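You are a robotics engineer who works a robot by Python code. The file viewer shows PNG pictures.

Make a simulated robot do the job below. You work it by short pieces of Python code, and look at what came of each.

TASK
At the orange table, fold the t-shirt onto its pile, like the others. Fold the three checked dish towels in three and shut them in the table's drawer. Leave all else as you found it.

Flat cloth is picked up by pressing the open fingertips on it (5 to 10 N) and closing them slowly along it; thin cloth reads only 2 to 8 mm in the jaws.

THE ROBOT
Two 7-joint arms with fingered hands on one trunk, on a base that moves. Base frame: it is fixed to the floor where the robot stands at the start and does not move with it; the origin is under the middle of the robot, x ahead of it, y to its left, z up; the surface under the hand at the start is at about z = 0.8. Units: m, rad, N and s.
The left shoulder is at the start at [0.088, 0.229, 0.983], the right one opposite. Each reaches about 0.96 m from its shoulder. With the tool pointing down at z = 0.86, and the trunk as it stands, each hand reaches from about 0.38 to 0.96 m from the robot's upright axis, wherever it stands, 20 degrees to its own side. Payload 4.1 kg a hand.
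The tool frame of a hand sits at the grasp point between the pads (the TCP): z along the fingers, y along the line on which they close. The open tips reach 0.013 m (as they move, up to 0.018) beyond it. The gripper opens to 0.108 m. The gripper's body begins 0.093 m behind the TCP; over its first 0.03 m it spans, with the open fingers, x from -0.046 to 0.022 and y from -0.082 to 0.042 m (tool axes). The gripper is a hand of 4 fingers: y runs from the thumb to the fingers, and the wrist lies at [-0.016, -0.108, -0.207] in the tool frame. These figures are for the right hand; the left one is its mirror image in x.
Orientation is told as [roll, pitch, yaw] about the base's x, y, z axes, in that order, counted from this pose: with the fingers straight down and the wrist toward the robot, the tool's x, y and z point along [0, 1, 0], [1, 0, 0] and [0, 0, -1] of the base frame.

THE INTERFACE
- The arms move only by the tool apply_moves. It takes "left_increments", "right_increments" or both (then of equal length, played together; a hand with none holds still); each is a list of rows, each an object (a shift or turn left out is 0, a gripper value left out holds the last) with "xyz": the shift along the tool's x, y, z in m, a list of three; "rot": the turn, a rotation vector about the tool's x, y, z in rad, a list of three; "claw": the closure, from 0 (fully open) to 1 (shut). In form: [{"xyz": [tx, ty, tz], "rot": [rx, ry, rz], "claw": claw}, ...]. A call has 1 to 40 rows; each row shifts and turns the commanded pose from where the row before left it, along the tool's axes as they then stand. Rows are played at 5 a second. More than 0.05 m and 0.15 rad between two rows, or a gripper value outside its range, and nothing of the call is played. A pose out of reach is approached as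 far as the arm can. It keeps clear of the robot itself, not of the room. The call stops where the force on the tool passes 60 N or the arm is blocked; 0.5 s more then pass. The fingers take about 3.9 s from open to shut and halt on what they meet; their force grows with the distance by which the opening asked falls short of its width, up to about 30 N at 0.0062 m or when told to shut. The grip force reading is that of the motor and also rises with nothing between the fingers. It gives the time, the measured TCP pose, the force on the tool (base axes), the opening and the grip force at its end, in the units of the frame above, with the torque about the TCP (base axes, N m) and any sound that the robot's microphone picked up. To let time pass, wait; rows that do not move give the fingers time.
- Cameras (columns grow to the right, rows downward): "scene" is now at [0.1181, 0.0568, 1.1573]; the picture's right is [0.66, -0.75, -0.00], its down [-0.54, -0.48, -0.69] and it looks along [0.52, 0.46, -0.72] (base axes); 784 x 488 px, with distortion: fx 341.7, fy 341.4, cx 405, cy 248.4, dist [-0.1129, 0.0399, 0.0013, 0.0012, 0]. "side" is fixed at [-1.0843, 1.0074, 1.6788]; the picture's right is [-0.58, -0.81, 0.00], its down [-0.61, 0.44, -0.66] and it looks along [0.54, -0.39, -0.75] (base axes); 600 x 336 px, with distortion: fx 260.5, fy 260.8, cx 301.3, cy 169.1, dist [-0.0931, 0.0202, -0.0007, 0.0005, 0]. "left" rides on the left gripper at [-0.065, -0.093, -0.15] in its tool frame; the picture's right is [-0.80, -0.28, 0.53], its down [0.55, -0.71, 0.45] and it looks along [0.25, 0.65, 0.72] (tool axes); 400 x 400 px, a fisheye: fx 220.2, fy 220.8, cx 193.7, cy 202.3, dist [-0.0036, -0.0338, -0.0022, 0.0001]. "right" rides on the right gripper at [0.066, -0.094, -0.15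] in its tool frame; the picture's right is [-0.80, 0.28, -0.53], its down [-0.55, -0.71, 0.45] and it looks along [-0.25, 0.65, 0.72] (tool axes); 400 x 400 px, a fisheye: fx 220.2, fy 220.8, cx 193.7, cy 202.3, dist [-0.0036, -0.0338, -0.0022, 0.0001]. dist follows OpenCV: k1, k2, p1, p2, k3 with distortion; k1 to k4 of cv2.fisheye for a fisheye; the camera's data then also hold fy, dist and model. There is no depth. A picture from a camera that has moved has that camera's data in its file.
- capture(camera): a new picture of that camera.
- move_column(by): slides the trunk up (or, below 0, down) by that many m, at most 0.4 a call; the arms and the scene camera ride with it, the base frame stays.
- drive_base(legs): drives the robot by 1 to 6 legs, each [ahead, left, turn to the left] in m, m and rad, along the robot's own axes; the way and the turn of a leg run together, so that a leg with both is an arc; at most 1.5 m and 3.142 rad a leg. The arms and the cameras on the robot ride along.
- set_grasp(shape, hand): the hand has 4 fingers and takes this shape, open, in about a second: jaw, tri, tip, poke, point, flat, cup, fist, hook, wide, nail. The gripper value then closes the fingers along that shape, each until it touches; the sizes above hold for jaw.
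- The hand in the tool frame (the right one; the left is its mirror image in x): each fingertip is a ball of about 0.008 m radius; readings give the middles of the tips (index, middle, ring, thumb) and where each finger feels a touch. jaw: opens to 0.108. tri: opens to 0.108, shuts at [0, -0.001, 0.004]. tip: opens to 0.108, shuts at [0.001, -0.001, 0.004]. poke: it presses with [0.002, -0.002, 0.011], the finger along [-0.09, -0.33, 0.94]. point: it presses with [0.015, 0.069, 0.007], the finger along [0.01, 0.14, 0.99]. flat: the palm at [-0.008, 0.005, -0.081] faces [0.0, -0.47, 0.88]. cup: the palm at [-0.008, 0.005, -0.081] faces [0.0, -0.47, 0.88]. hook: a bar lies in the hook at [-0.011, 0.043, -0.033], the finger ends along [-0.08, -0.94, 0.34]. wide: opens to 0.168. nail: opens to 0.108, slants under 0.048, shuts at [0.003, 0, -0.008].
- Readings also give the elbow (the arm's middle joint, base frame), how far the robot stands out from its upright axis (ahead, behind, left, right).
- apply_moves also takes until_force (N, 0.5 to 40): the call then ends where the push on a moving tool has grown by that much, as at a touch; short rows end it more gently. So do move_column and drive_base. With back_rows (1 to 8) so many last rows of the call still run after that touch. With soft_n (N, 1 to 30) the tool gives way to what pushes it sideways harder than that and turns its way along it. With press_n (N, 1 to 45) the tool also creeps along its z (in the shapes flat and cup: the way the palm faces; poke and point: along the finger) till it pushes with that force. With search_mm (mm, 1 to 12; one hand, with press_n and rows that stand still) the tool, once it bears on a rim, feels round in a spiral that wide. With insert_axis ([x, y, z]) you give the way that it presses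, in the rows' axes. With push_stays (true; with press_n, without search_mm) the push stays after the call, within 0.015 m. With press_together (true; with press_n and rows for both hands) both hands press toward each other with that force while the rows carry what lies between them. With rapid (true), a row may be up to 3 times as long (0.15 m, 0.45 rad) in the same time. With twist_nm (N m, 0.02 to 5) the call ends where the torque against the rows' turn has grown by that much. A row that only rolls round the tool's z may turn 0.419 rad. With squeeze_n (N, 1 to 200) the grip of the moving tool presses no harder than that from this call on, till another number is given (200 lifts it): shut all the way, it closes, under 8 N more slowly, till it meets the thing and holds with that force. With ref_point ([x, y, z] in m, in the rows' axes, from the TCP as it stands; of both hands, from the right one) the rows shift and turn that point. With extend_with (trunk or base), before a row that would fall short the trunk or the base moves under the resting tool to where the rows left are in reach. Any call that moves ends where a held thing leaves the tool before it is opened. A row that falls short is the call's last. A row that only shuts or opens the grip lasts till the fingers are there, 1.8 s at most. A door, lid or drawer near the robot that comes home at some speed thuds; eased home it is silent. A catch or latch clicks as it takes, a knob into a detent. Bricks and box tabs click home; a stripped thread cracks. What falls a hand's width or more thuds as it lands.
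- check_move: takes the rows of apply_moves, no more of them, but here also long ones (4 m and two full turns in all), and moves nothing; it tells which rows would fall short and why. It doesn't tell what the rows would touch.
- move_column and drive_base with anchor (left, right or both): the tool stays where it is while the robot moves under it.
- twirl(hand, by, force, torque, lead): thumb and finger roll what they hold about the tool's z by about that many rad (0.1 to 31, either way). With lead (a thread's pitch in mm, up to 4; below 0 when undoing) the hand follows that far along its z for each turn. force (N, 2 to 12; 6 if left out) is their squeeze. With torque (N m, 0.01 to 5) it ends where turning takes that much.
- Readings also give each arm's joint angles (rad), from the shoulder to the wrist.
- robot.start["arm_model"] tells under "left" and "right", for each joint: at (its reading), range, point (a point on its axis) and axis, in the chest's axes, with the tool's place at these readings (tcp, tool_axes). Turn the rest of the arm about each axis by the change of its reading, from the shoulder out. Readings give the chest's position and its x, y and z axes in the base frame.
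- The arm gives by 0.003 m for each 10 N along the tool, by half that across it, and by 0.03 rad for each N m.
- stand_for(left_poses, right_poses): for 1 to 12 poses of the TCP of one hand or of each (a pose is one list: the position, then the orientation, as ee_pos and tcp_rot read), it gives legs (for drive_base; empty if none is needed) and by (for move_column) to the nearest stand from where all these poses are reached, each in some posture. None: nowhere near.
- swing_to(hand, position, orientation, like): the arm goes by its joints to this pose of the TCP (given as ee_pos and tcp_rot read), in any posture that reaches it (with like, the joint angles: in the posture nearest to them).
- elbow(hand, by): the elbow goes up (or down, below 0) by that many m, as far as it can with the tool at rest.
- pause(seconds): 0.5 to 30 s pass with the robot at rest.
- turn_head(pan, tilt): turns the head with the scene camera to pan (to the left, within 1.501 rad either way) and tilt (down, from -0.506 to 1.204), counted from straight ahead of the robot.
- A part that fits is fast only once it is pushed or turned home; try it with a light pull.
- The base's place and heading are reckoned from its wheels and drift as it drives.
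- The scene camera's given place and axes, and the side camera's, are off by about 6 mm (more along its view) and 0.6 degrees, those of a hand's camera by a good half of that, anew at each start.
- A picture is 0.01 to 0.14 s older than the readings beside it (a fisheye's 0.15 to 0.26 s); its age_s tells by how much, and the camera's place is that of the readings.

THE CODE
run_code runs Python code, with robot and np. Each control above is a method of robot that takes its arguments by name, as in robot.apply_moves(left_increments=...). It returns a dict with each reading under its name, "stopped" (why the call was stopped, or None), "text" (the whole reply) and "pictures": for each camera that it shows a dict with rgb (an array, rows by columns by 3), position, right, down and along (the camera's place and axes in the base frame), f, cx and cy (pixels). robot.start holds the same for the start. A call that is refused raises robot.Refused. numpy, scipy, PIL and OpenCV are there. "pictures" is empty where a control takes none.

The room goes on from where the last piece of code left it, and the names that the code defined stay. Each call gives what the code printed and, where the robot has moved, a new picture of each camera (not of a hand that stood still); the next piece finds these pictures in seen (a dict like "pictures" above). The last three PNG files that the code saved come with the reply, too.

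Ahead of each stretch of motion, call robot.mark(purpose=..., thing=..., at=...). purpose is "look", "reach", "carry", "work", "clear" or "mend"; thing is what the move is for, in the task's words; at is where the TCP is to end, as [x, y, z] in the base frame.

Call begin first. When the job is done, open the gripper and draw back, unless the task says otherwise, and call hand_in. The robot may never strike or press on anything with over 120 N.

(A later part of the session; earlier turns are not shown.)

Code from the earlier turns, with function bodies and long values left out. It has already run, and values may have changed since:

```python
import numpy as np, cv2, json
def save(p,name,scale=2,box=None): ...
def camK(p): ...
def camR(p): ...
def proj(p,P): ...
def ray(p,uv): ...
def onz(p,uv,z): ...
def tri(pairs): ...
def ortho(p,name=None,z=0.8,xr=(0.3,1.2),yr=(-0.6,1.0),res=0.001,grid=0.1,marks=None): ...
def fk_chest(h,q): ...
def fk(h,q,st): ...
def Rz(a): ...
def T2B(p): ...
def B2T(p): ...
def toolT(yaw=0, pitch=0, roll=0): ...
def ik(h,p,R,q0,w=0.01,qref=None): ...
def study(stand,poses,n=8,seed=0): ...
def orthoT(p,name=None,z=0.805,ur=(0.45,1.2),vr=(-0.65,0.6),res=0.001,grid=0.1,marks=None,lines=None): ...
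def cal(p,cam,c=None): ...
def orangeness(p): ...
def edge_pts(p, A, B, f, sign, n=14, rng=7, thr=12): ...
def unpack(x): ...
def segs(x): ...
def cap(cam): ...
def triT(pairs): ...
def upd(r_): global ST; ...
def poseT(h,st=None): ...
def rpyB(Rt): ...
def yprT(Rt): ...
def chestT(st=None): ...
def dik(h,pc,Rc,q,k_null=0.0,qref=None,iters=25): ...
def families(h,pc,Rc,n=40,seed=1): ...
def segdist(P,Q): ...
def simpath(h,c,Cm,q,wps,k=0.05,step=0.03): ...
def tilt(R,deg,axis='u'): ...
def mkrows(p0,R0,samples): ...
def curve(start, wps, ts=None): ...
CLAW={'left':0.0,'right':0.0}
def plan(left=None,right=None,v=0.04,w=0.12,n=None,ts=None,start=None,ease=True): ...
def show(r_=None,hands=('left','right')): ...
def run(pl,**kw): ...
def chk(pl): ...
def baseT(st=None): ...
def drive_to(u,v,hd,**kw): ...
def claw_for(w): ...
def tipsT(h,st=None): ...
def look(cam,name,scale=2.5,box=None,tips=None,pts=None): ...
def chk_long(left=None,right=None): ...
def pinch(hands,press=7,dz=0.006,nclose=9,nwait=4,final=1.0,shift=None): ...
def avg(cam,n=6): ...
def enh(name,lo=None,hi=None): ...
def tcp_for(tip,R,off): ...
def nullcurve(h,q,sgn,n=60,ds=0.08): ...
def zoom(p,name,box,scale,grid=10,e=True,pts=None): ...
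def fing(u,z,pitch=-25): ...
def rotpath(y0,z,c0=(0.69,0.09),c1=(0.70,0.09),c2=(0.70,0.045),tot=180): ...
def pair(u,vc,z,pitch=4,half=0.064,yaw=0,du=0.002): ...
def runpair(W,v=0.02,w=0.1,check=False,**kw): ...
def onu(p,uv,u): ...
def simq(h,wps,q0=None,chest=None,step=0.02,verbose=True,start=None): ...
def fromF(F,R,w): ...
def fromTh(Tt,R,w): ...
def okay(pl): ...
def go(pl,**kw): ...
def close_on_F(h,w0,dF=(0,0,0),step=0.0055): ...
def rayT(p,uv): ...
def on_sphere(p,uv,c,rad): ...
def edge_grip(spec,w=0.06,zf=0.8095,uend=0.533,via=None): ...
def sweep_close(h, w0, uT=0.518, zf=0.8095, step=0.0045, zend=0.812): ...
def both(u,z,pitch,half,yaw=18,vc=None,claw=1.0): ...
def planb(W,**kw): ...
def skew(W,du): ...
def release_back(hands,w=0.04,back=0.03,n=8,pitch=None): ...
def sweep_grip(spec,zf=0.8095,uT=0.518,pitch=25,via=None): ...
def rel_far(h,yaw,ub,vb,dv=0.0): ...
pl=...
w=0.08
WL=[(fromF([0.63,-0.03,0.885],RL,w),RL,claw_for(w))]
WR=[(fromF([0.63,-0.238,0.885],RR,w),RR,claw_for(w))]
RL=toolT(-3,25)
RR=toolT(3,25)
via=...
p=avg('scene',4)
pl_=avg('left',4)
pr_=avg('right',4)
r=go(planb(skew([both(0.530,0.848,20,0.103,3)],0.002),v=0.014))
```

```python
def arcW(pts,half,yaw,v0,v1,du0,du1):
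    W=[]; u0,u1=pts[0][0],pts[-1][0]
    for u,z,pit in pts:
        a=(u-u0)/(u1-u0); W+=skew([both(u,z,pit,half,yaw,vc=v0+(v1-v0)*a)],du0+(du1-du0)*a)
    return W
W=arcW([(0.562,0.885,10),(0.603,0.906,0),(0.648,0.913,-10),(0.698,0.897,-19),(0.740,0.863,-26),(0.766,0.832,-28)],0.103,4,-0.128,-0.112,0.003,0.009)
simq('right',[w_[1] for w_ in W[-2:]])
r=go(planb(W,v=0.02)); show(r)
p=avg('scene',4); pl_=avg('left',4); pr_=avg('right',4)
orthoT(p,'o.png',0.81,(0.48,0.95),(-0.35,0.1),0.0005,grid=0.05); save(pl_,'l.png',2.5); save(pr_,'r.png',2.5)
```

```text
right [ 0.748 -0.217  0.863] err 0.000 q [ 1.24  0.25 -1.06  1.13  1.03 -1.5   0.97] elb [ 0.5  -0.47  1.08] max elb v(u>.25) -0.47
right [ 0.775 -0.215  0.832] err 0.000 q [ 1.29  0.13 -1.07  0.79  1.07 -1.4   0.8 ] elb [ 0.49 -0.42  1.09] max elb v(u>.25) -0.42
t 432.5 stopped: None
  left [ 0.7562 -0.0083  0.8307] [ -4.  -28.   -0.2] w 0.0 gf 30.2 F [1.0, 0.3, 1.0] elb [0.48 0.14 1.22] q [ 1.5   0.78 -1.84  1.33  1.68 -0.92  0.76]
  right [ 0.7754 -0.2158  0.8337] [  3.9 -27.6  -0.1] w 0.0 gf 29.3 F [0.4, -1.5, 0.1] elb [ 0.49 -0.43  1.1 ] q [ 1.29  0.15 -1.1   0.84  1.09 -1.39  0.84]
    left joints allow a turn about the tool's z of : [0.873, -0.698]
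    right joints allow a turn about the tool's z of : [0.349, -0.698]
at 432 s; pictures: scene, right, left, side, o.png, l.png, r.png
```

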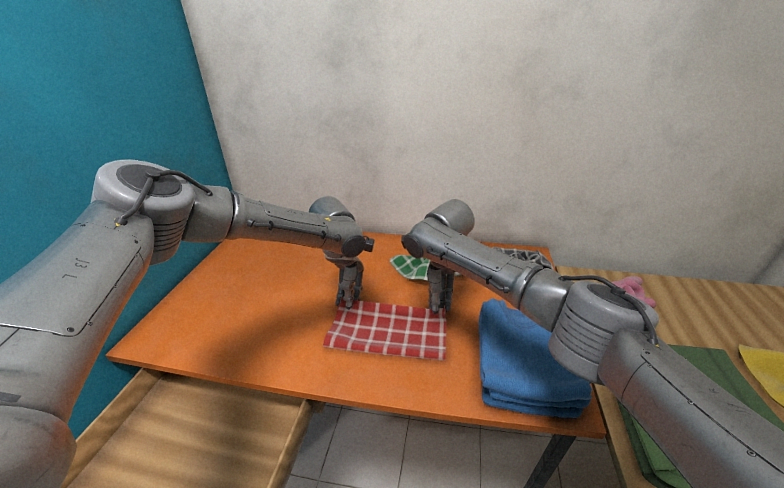

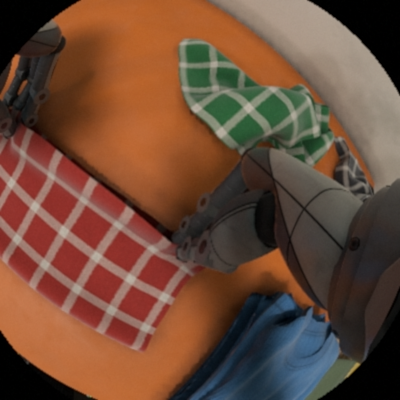

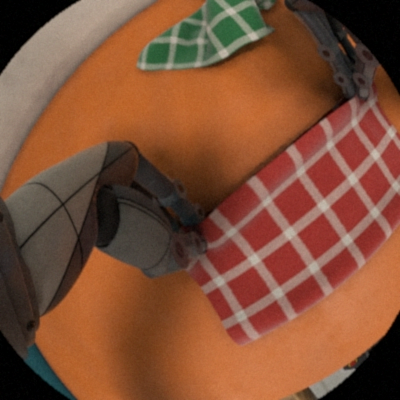

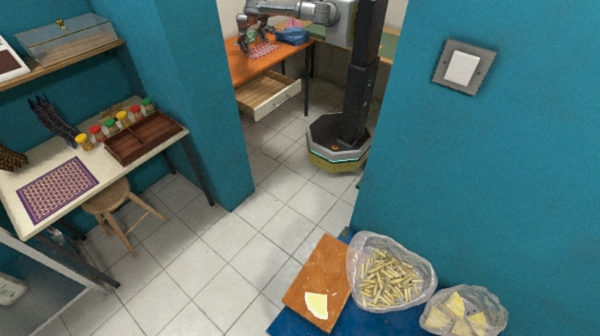

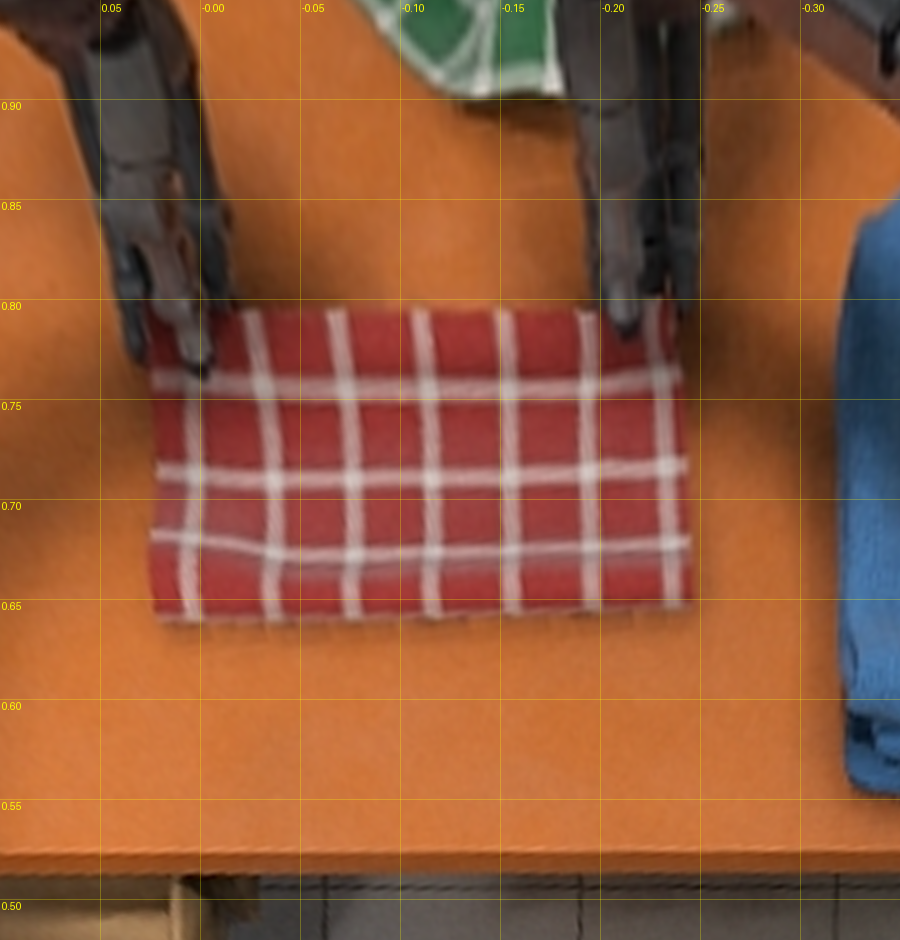

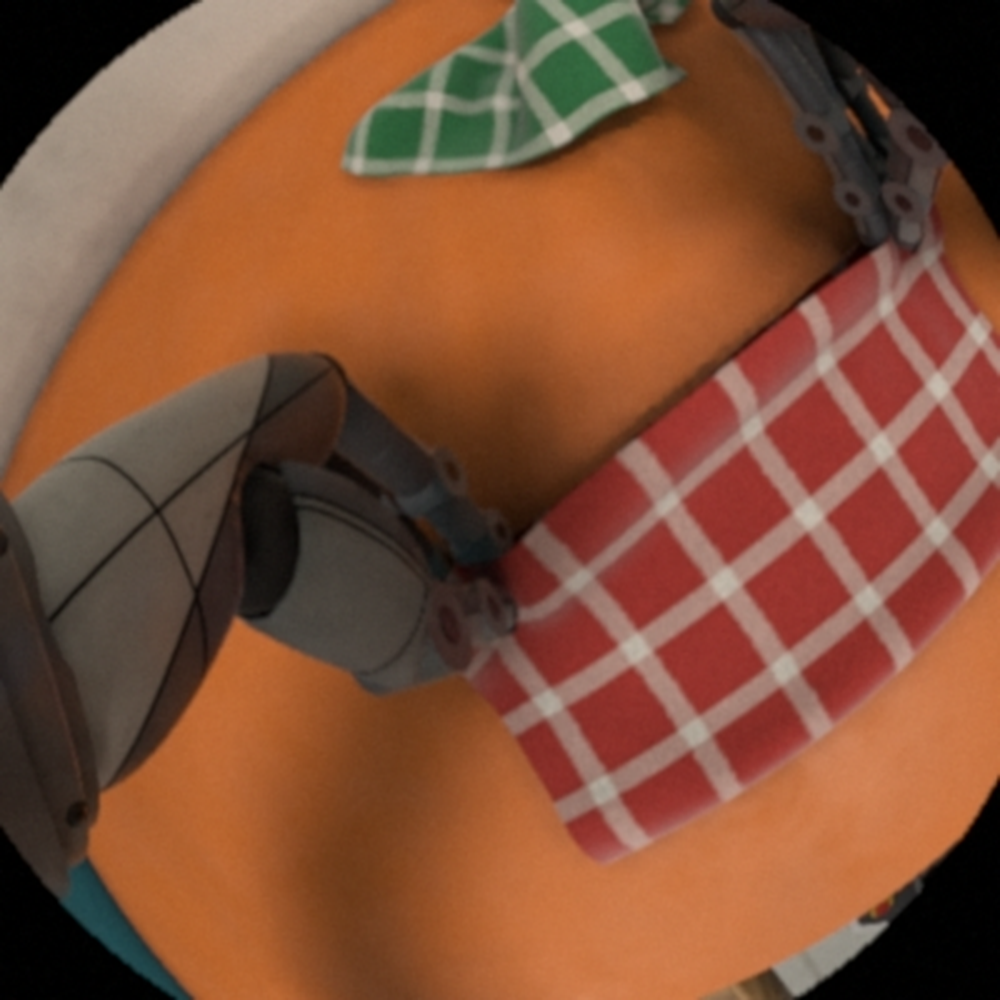

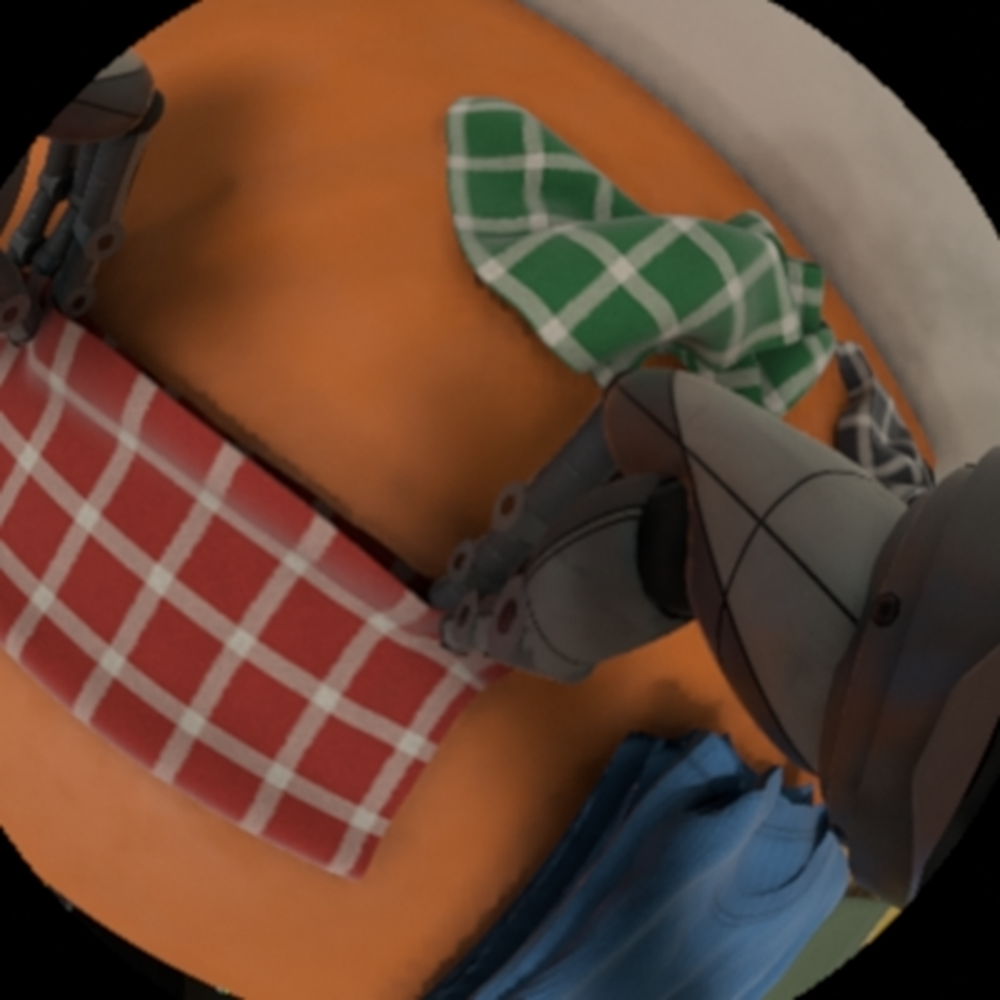

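```python
print(poseT('left'), poseT('right'))
print(tipsT('left'), tipsT('right'))
p=look('scene','s.png',2)
```

```text
(array([ 0.7562, -0.0083,  0.8307]), array([[ 0.0675,  0.8807, -0.4689],
       [ 0.9977, -0.0613,  0.0286],
       [-0.0035, -0.4697, -0.8828]])) (array([ 0.7754, -0.2158,  0.8337]), array([[-0.0694,  0.884 , -0.4623],
       [ 0.9976,  0.0607, -0.0337],
       [-0.0018, -0.4636, -0.8861]]))
[[ 0.7613 -0.0206  0.822 ]
 [ 0.7594  0.0033  0.8259]
 [ 0.7574  0.0186  0.8297]
 [ 0.7539 -0.0101  0.8312]] [[ 0.7749 -0.2064  0.8278]
 [ 0.7756 -0.2279  0.8288]
 [ 0.7774 -0.2423  0.834 ]
 [ 0.7679 -0.2143  0.8332]]
at 432 s; pictures: s.png
```

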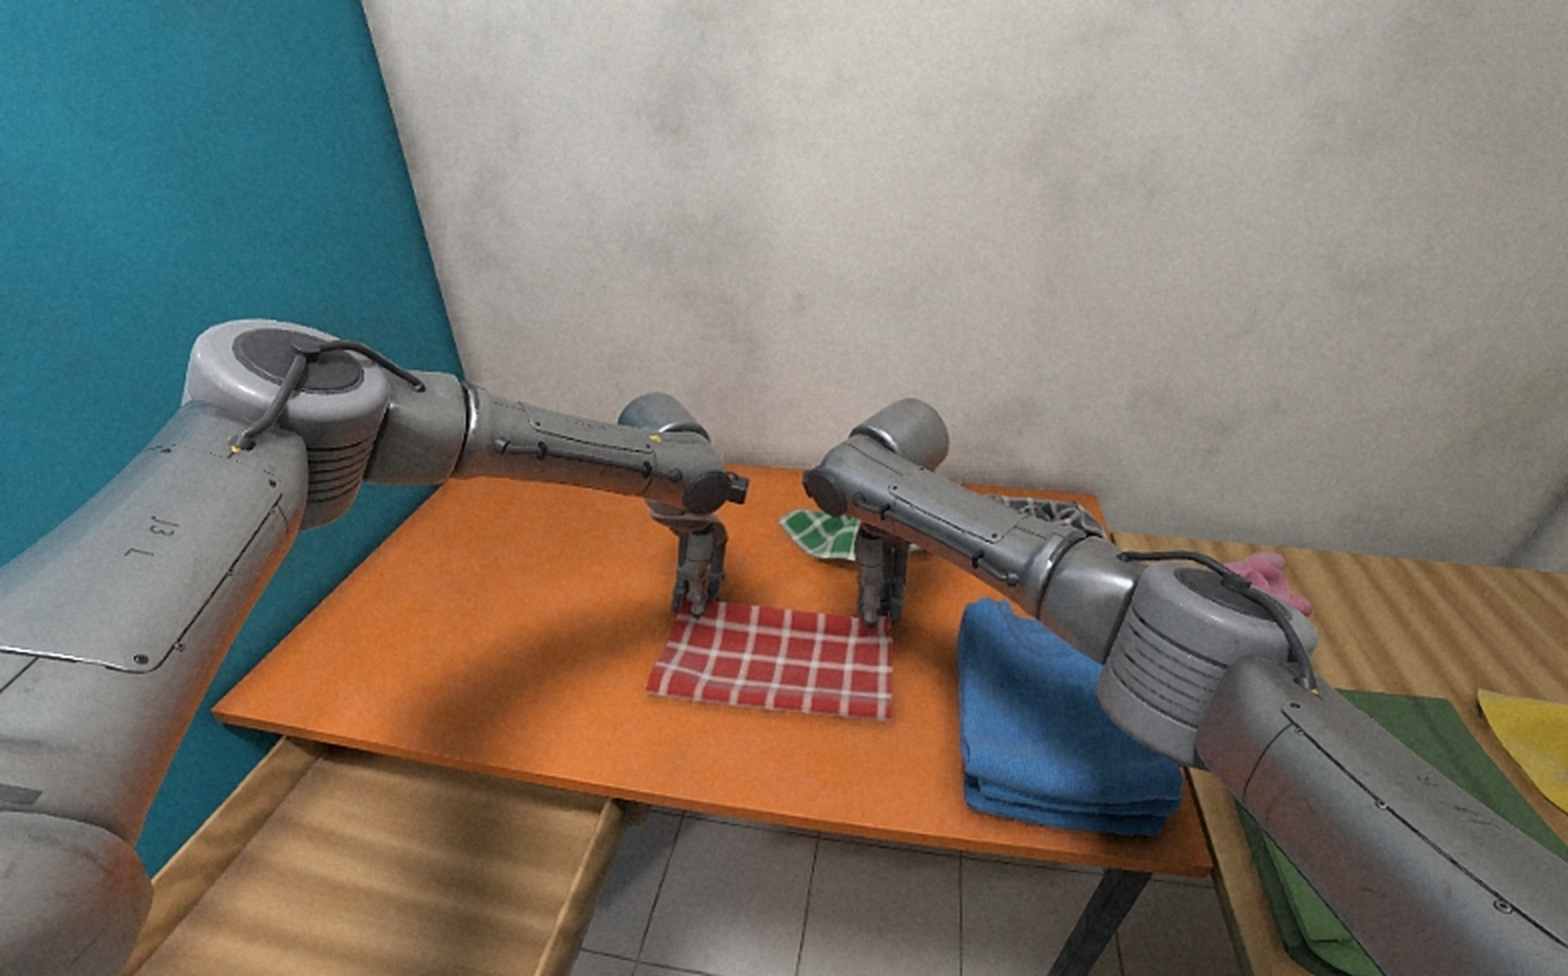

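```python
def rel_far2(h,yaw,du=0.045,zt=0.824,dv=0.0):
    p0,R0=poseT(h); T0=p0+R0@np.array([0,-0.0085,0.0027])
    def wp(u,v,z,p,w): return (fromTh([u,v,z],toolT(yaw,p),w),toolT(yaw,p),claw_for(w))
    return [wp(T0[0],T0[1],zt+0.008,-14,0.018),wp(T0[0]+0.002,T0[1],zt+0.003,4,0.036),
            wp(T0[0]+0.02,T0[1]+0.4*dv,zt,12,0.045),wp(T0[0]+du,T0[1]+dv,zt,14,0.05),wp(T0[0]+du+0.002,T0[1]+dv,zt+0.035,12,0.06)]
L=rel_far2('left',-4); Rr=rel_far2('right',4)
pl=plan(left=L,right=Rr,ts=[0,.2,.42,.62,.82,1],ease=False,v=0.016)
print(len(pl['left_increments']),okay(pl))
robot.mark(purpose='clear',thing='red checked dish towel',at=list(T2B(L[-1][0])))
r=go(pl); show(r,['left','right'])
print({k:r[k] for k in r if 'stand' in k or 'out' in k})
p=look('scene','s.png',3,box=(280,220,560,420))
orthoT(avg('scene',4),'o.png',z=0.812,ur=(0.48,1.15),vr=(-0.6,0.15),res=0.0007,grid=0.05)
```

```text
18 True
t 436.7 stopped: None
  left [ 0.832  -0.0105  0.8689] [-4.  12.   0.1] w 0.058 gf 0.1 F [-0.8, 0.8, 0.2] elb [0.43 0.21 1.19] q [ 1.33  0.96 -1.78  1.56  0.44 -0.64  1.64]
  right [ 0.8509 -0.2141  0.8695] [ 3.7 11.7  0.4] w 0.0582 gf 0.0 F [-0.4, 1.9, -2.5] elb [ 0.48 -0.5   1.06] q [ 1.16  0.32 -1.23  1.22  0.39 -1.08  1.3 ]
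    left joints allow a turn about the tool's z of : [1.571, -1.047]
    right joints allow a turn about the tool's z of : [0.873, -0.873]
{"left joints allow a turn about the tool's z of": [1.571, -1.047], "right joints allow a turn about the tool's z of": [0.873, -0.873], 'stands out': [0.88, 0.29, 0.54, 0.33]}
at 437 s; pictures: scene, right, left, side, s.png, o.png
```

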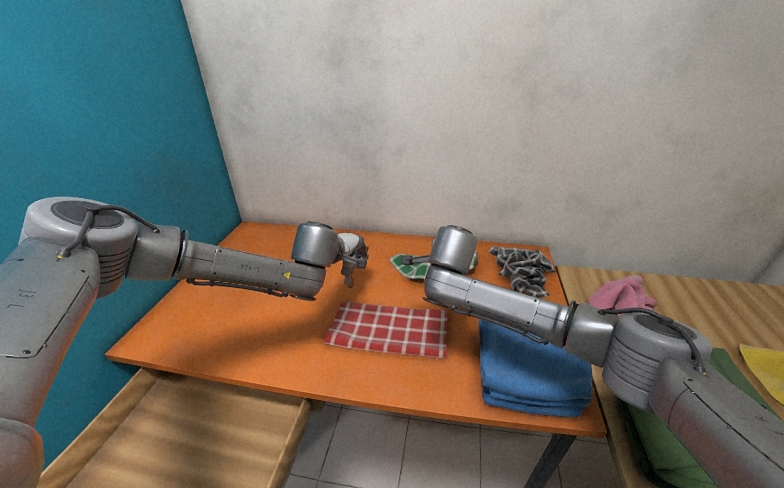

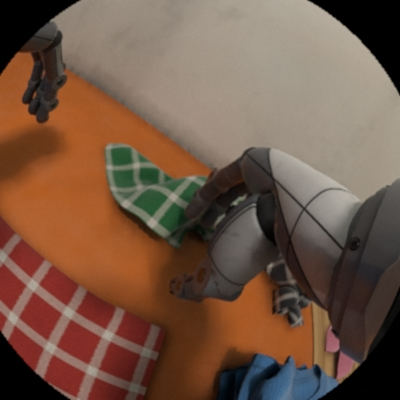

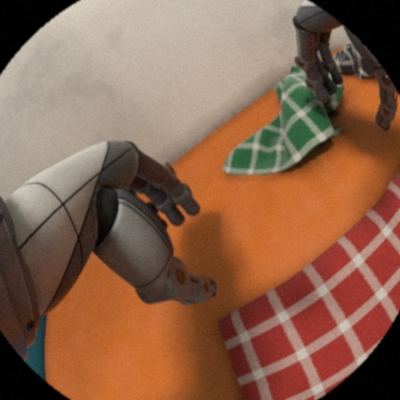

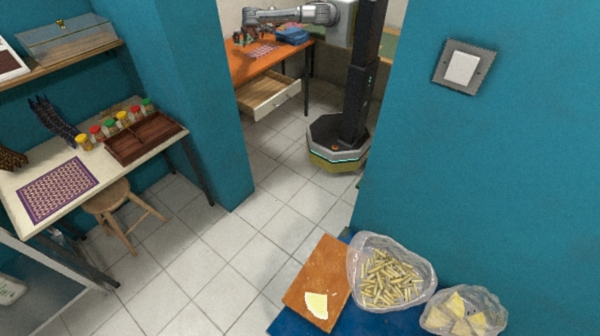

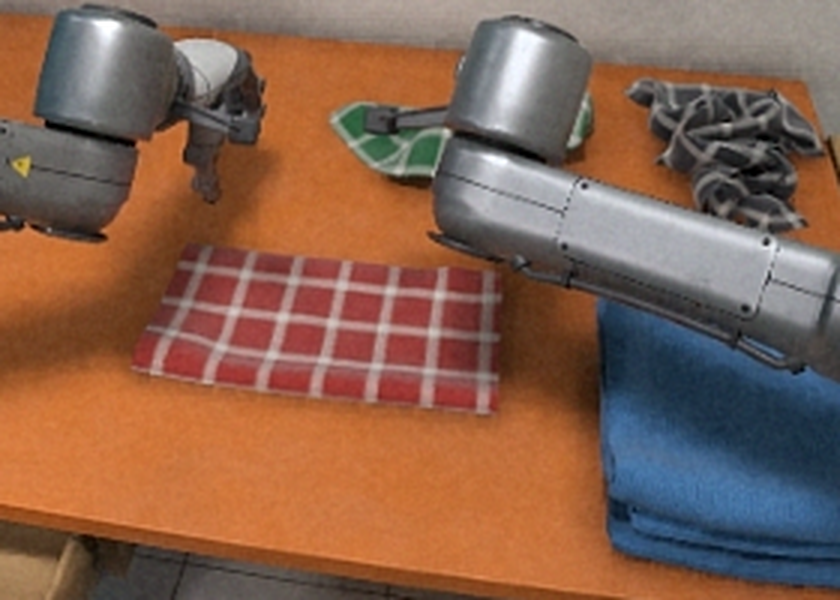

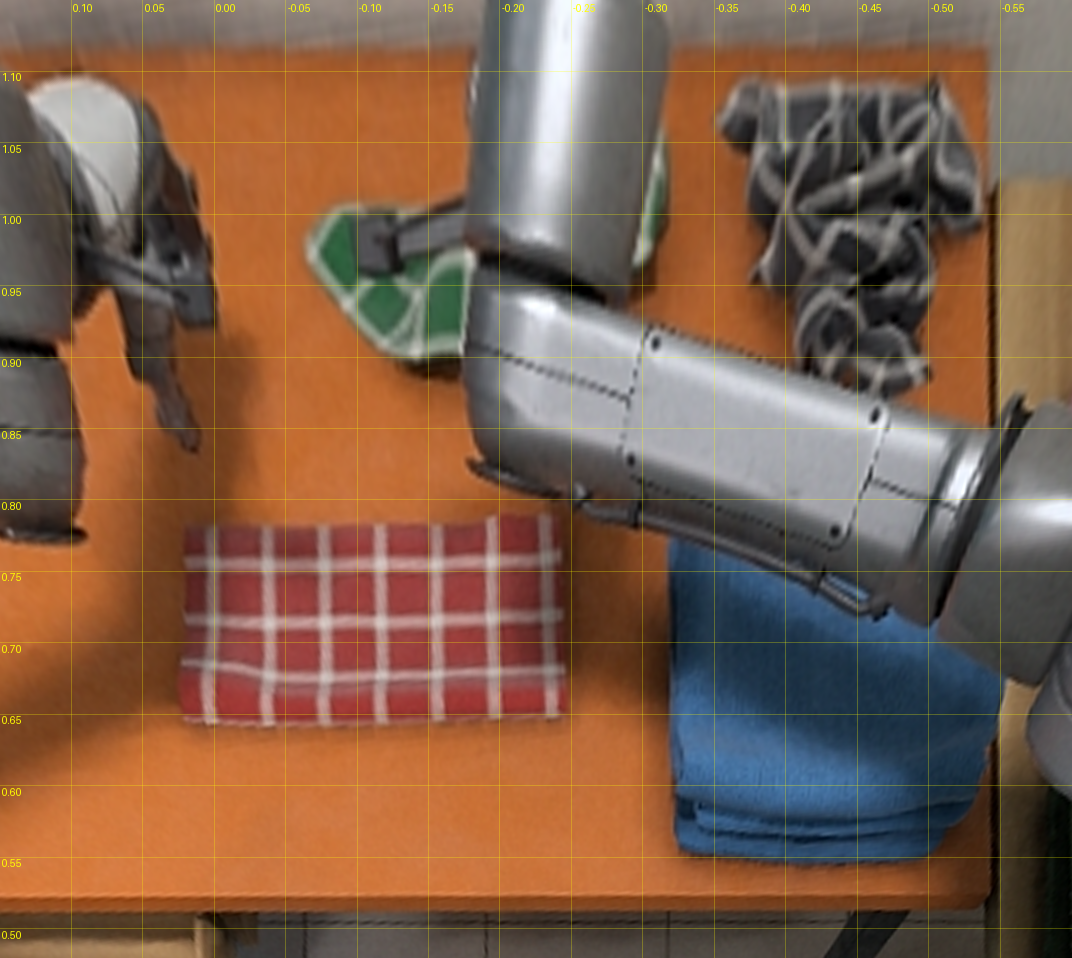

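```python
def land_wp(F,yaw,pitch,w,zf,up=0.025):
    R=toolT(yaw,pitch)
    return [(fromF([F[0]+0.004,F[1],zf+up],R,w),R,claw_for(w)),(fromF([F[0],F[1],zf],R,w),R,claw_for(w))]
W0=0.104
L=[([0.73,-0.01,0.868],toolT(-2,4),claw_for(0.09))]+land_wp((0.692,-0.010),0,-3,W0,0.8135)
Rr=[([0.74,-0.212,0.868],toolT(2,4),claw_for(0.09))]+land_wp((0.693,-0.210),0,-3,W0,0.8135)
pl=plan(left=L,right=Rr,v=0.024)
print(len(pl['left_increments']),okay(pl),claw_for(W0))
robot.mark(purpose='reach',thing='red checked dish towel',at=list(T2B(L[-1][0])))
r=go(pl); show(r,['left','right'])
print(tipsT('left'),tipsT('right'))
print({k:r[k] for k in r if 'touch' in k or 'feel' in k})
```

```text
16 True 0.03703703703703709
t 440.4 stopped: None
  left [ 0.6325 -0.01    0.8223] [-0.1 -3.2 -0. ] w 0.1042 gf 0.1 F [-0.2, -0.3, 0.3] elb [0.39 0.26 1.2 ] q [ 1.29  1.14 -1.88  2.1   0.47 -0.93  1.77]
  right [ 0.6333 -0.2111  0.8201] [ 0.3 -2.6 -0.4] w 0.1048 gf 0.2 F [-1.4, -0.7, 0.3] elb [ 0.44 -0.55  1.  ] q [ 0.96  0.39 -1.26  1.84  0.41 -1.6   1.52]
    left joints allow a turn about the tool's z of : [6.283, -1.047]
    right joints allow a turn about the tool's z of : [1.047, -4.189]
[[ 0.6917 -0.0189  0.8148]
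 [ 0.6912 -0.0003  0.8149]
 [ 0.6913  0.0177  0.8173]
 [ 0.5731 -0.0023  0.8241]] [[ 0.692  -0.202   0.8121]
 [ 0.692  -0.2209  0.8125]
 [ 0.6917 -0.2391  0.817 ]
 [ 0.5749 -0.2184  0.8211]]
{}
at 440 s; pictures: scene, right, left, side
```

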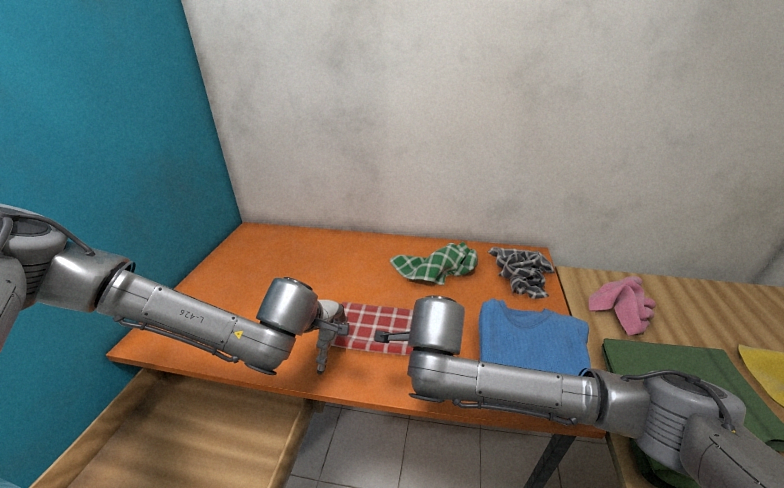

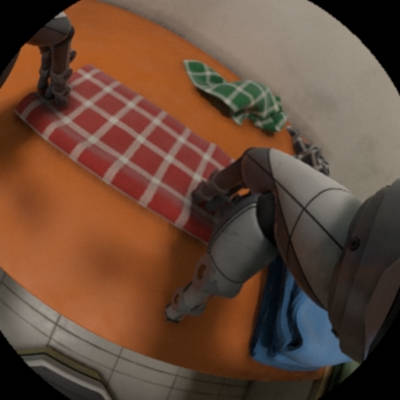

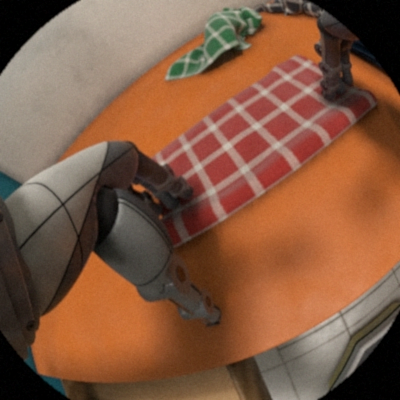

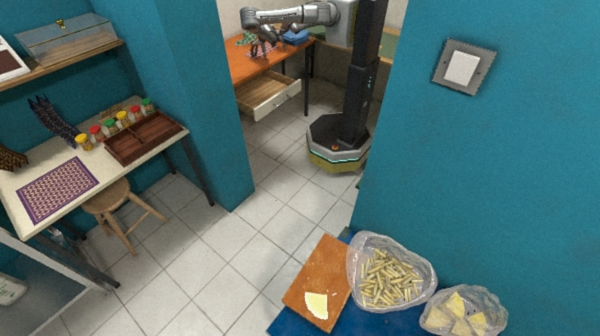

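```python
print(r['text'][:1800])
def drag_rows(h,Fend,zf,uT=0.518,p_end=25,dv=0.0,yaw=0.0,n1=7,n2=12,dz_rows=2):
    p0,R0=poseT(h); w0=(1-CLAW[h])*0.108
    F0=p0+R0@np.array([0,w0/2+0.0075,0.004]); pit0=-3.0
    Fsw=uT+(w0+0.016)*np.cos(np.radians(pit0)); poses=[]
    R=toolT(yaw,pit0)
    def vv(u): return F0[1]+dv*(F0[0]-u)/(F0[0]-Fend)
    for i in range(1,dz_rows+1):
        poses.append((fromF([F0[0],F0[1],F0[2]+(zf-F0[2])*i/dz_rows],R,w0),R,float(claw_for(w0))))
    for i in range(1,n1+1):
        u=F0[0]+(Fsw-F0[0])*i/n1
        poses.append((fromF([u,vv(u),zf],R,w0),R,float(claw_for(w0))))
    for i in range(1,n2+1):
        a=i/n2; u=Fsw+(Fend-Fsw)*a; pit=pit0+(p_end-pit0)*a; R=toolT(yaw,pit); w=min(0.108,(u-uT)/R[0,1]-0.016)
        poses.append((fromF([u,vv(u),zf],R,w),R,float(claw_for(w))))
    return mkrows(p0,R0,poses),w
rl,wl=drag_rows('left',0.577,0.8102); rr,wr=drag_rows('right',0.577,0.8112)
pl={'left_increments':rl,'right_increments':rr}
print(len(rl),wl,wr,okay(pl))
robot.mark(purpose='work',thing='red checked dish towel',at=list(T2B([0.548,-0.01,0.80])))
r=go(pl); show(r,['left','right'])
print(tipsT('left'),tipsT('right'))
orthoT(avg('scene',3),'o.png',z=0.808,ur=(0.45,0.85),vr=(-0.35,0.15),res=0.0005,grid=0.05)
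```

```text
time_s: 440.4
left_ee_pos: [0.6087, 0.1722, 0.8223]
left_tcp_rot: [0.0, 0.056, 0.29]
left_contact_force: [-0.2, -0.3, 0.3]
left_ft_torque: [-0.17, -0.25, -0.04]
left_grip_width: 0.1042
left_grip_force: 0.1
left_shape: jaw
left_fingertips: [[-0.0088, 0.0595, 0.0042], [0.0098, 0.059, 0.0041], [0.0278, 0.0589, 0.0017], [0.0076, -0.0594, 0.0015]]
left_joint angles: [1.293, 1.143, -1.876, 2.103, 0.466, -0.934, 1.77]
left_elbow: [0.294, 0.364, 1.204]
right_ee_pos: [0.6672, -0.0202, 0.8201]
right_tcp_rot: [-0.007, 0.045, 0.297]
right_contact_force: [-1.4, -0.7, 0.3]
right_ft_torque: [-0.07, -0.04, 0.1]
right_grip_width: 0.1048
right_grip_force: 0.2
right_shape: jaw
right_fingertips: [[0.0088, 0.0591, 0.0053], [-0.0101, 0.059, 0.005], [-0.0283, 0.0584, 0.0007], [-0.007, -0.0584, 0.0017]]
right_joint angles: [0.956, 0.394, -1.262, 1.836, 0.412, -1.6, 1.52]
right_elbow: [0.584, -0.404, 0.998]
left joints allow a turn about the tool's z of: [6.283, -1.047]
right joints allow a turn about the tool's z of: [1.047, -4.189]
trunk travel left (down, up): [-0.697, 0.243]
robot x, y, heading: [0.1065, -0.2289, 0.296]
stands out: [0.68, 0.29, 0.6, 0.36]
chest position: [0.1095, -0.2284, 1.1911]
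chest axes: [[0.956, 0.2935, -0.0043], [-0.2935, 0.956, -0.0011], [0.0038, 0.0024, 1.0]]
head pan, tilt: [0.15, 0.599]
21 0.04909929721878695 0.04909929721878695 True
t 445.9 stopped: None
  left [ 0.5455 -0.0104  0.8019] [-0.  25.3  0.1] w 0.0488 gf 0.0 F [-0.8, 0.3, 3.6] elb [0.33 0.3  1.11] q [ 0.9   1.15 -1.92  2.23 -0.51 -1.34  2.14]
  right [ 0.5463 -0.2104  0.8012] [-0.5 24.7  0.1] w 0.0496 gf 0.1 F [-2.3, 0.5, -0.6] elb [ 0.4  -0.56  0.95] q [ 0.83  0.37 -1.64  1.98 -0.28 -1.78  1.82]
    left joints allow a turn about the tool's z of : [5.934, -1.047]
    right joints allow a turn about the tool's z of : [0.698, -3.316]
[[ 0.5764 -0.0178  0.8115]
 [ 0.5774 -0.0003  0.812 ]
 [ 0.5751  0.0173  0.8166]
 [ 0.5176 -0.0077  0.7856]] [[ 0.5776 -0.2014  0.8103]
 [ 0.5766 -0.2205  0.811 ]
 [ 0.5759 -0.2385  0.8152]
 [ 0.5175 -0.2126  0.7851]]
at 446 s; pictures: scene, right, left, side, o.png
```

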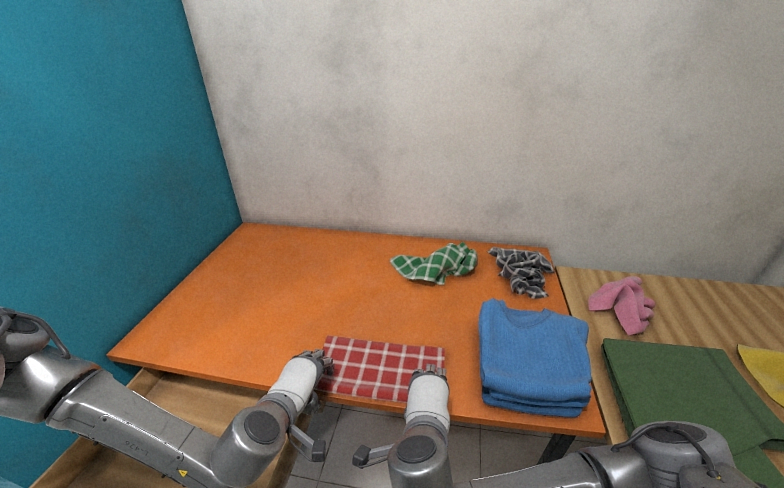

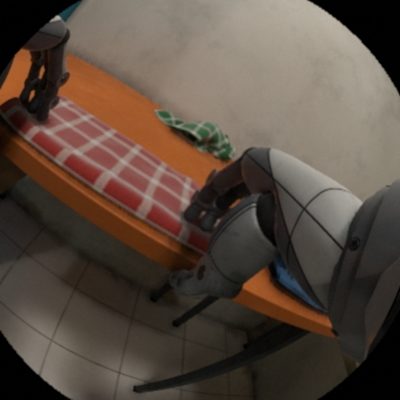

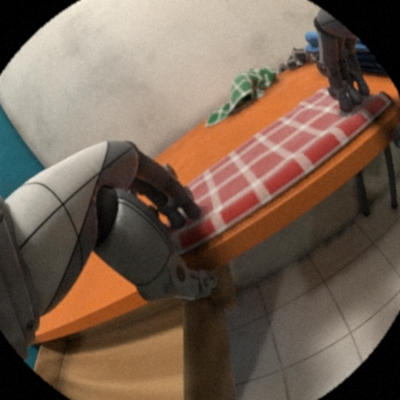

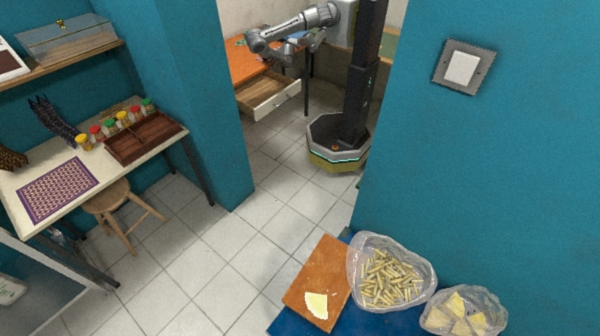

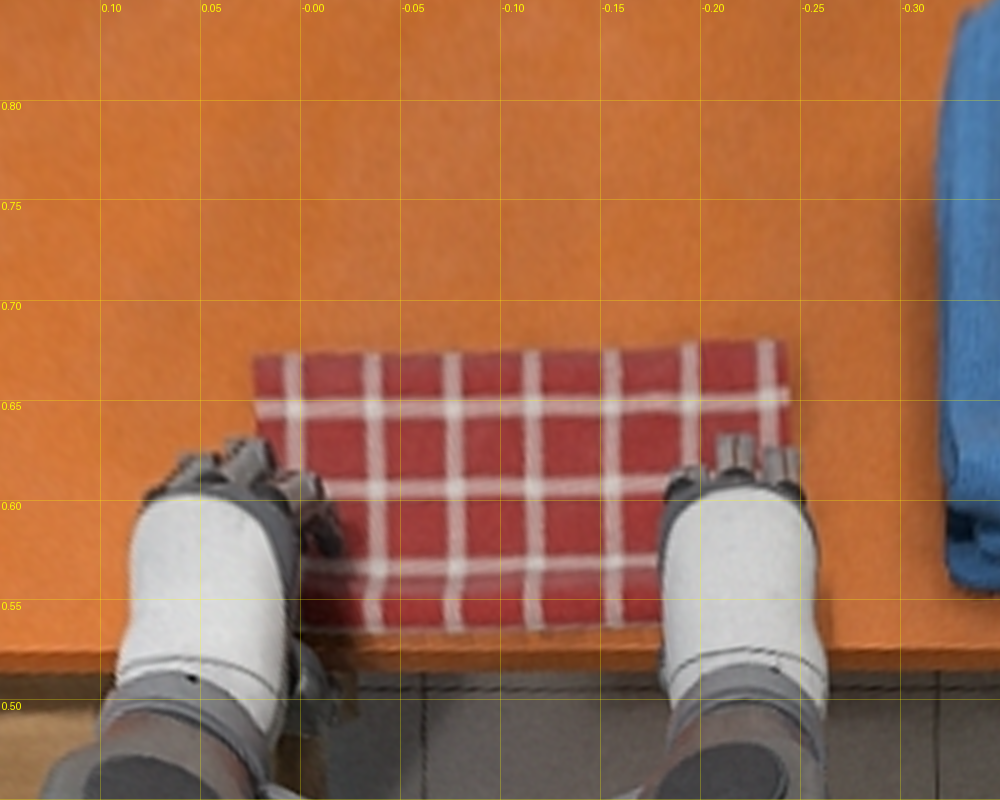

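```python
n=11
robot.mark(purpose='reach',thing='red checked dish towel',at=list(T2B([0.525,-0.01,0.806])))
r=go({h+'_increments':sweep_close(h,0.0491,step=0.0491/n+1e-9,zf=0.811,zend=0.8135) for h in ['left','right']}); show(r,['left','right'])
VC=-0.11
robot.mark(purpose='carry',thing='red checked dish towel',at=list(T2B([0.53,-0.01,0.85])))
r=go(planb([both(0.527,0.825,24,0.1005,0),both(0.532,0.85,22,0.101,0)],v=0.015)); show(r,['left','right'])
```

```text
t 449.0 stopped: None
  left [ 0.5233 -0.0103  0.8149] [-0.  25.1  0.1] w 0.0076 gf 29.5 F [-2.1, -0.1, 3.9] elb [0.32 0.3  1.11] q [ 0.87  1.18 -1.92  2.31 -0.53 -1.39  2.11]
  right [ 0.5246 -0.2099  0.8145] [-0.5 24.7  0.1] w 0.0 gf 29.6 F [-1.4, 1.3, 2.3] elb [ 0.4  -0.56  0.94] q [ 0.81  0.36 -1.64  2.04 -0.3  -1.86  1.79]
    left_mean force : [-1.87, 1.36, 3.71]
    right_mean force : [-2.04, 1.13, 1.52]
    left joints allow a turn about the tool's z of : [5.934, -0.873]
    right joints allow a turn about the tool's z of : [0.698, -3.316]
t 450.3 stopped: None
  left [ 0.5323 -0.009   0.8477] [ 0.1 21.9 -0.1] w 0.0 gf 29.7 F [-1.2, -2.1, 0.0] elb [0.32 0.31 1.14] q [ 0.96  1.24 -1.9   2.39 -0.39 -1.35  2.06]
  right [ 0.5318 -0.2107  0.8499] [ 0.3 21.9  0.2] w 0.0 gf 30.2 F [1.0, 3.0, -0.6] elb [ 0.41 -0.56  0.96] q [ 0.86  0.37 -1.56  2.13 -0.2  -1.89  1.73]
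    left joints allow a turn about the tool's z of : [5.934, -1.047]
    right joints allow a turn about the tool's z of : [0.698, -3.316]
at 450 s; pictures: scene, right, left, side
```

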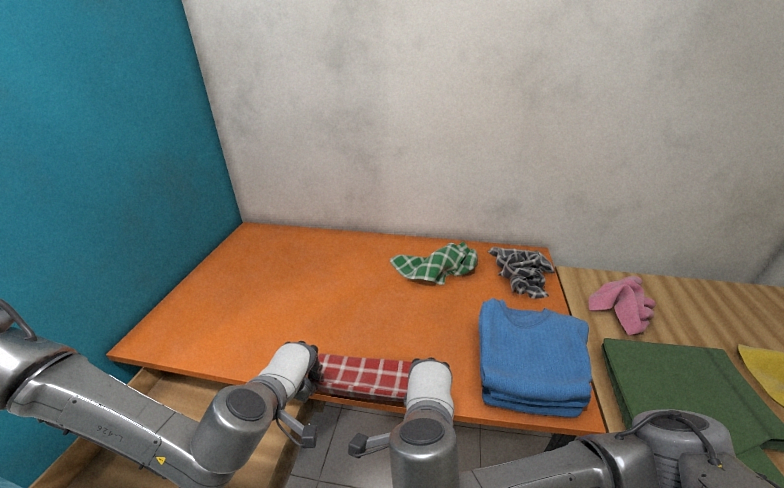

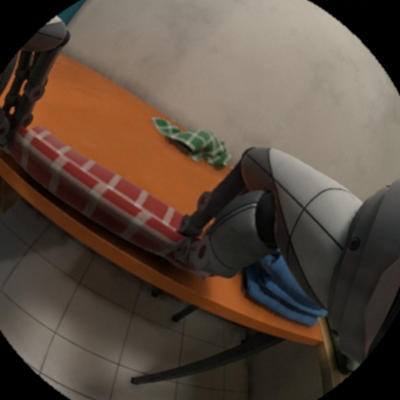

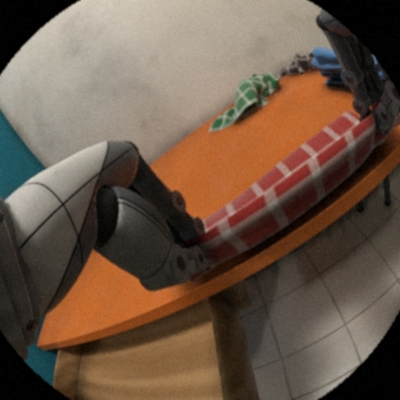

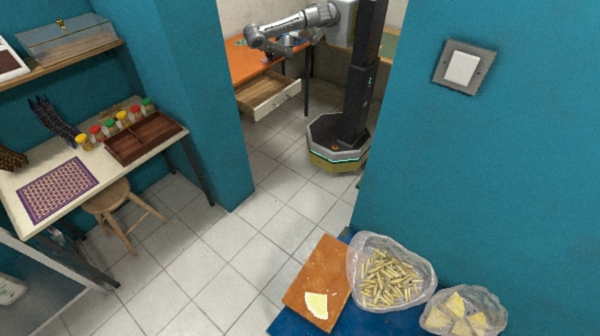

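```python
zoom(avg('left',4),'l.png',(140,80,400,330),4); zoom(avg('right',4),'r.png',(0,80,260,330),4); zoom(avg('scene',4),'s.png',(270,320,480,440),5)
```

```text
at 450 s; pictures: l.png, r.png, s.png
```

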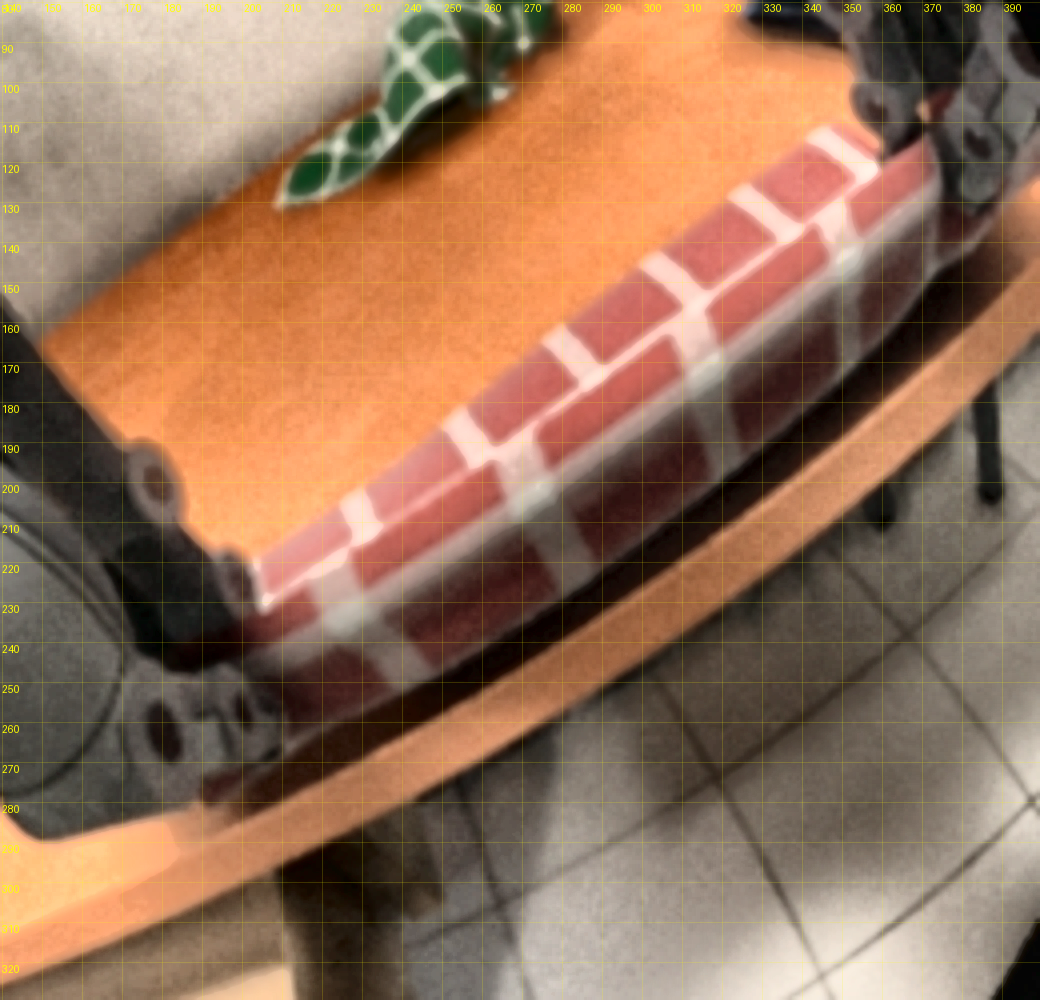

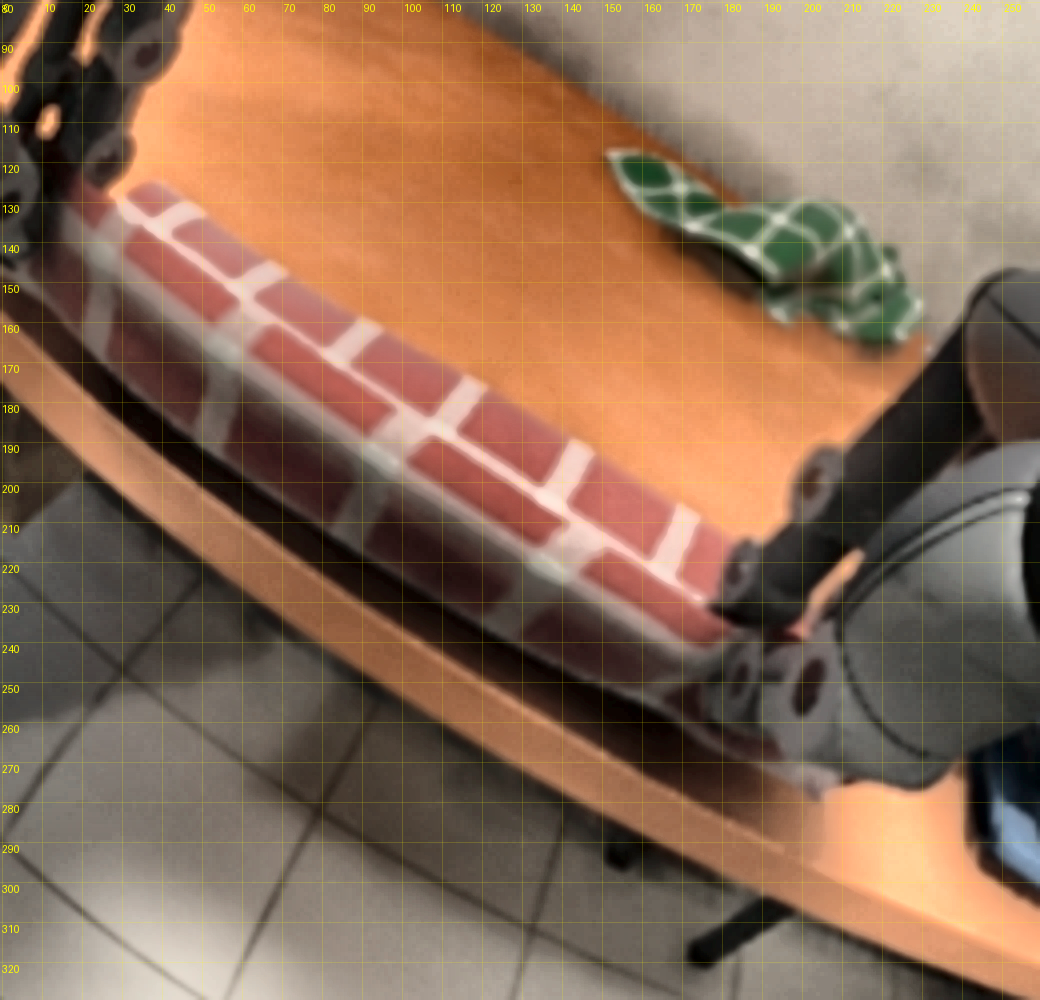

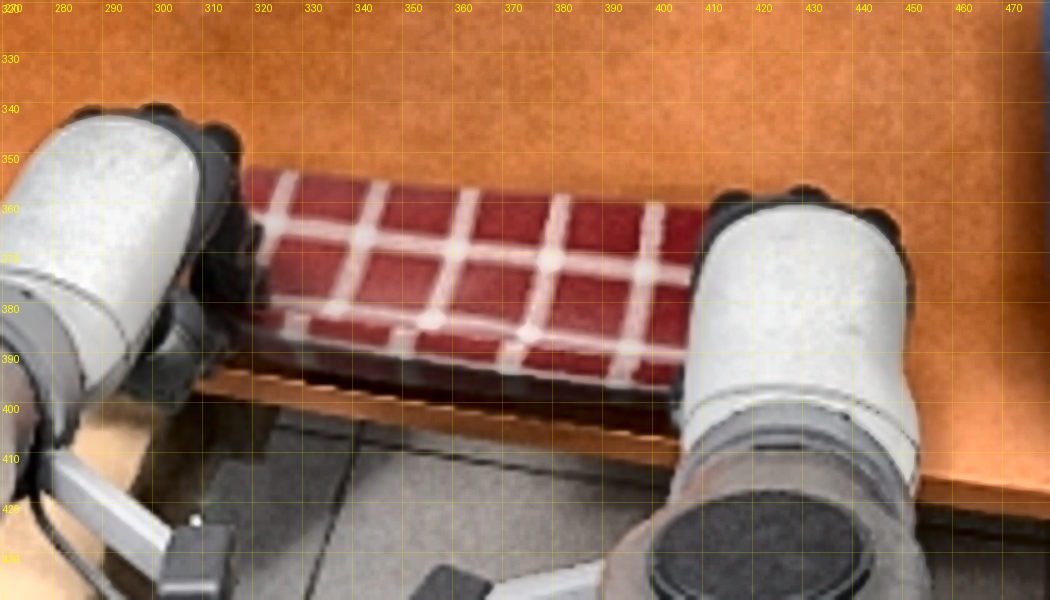

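```python
ps=cap('side')
for px in [(255,192),(230,211),(350,228),(360,190)]:
    print(px, np.round(B2T(onz(ps,px[0],px[1],0.0)) if onz.__code__.co_argcount>=4 else B2T(onz(ps,px,0.0)),3))
```

```text
(255, 192) [[0.299 0.525 0.   ]]
(230, 211) [[0.324 0.771 0.   ]]
(350, 228) [[-0.469  0.339  0.   ]]
(360, 190) [[-0.357 -0.006  0.   ]]
at 450 s; pictures: none, as the robot has not moved
```

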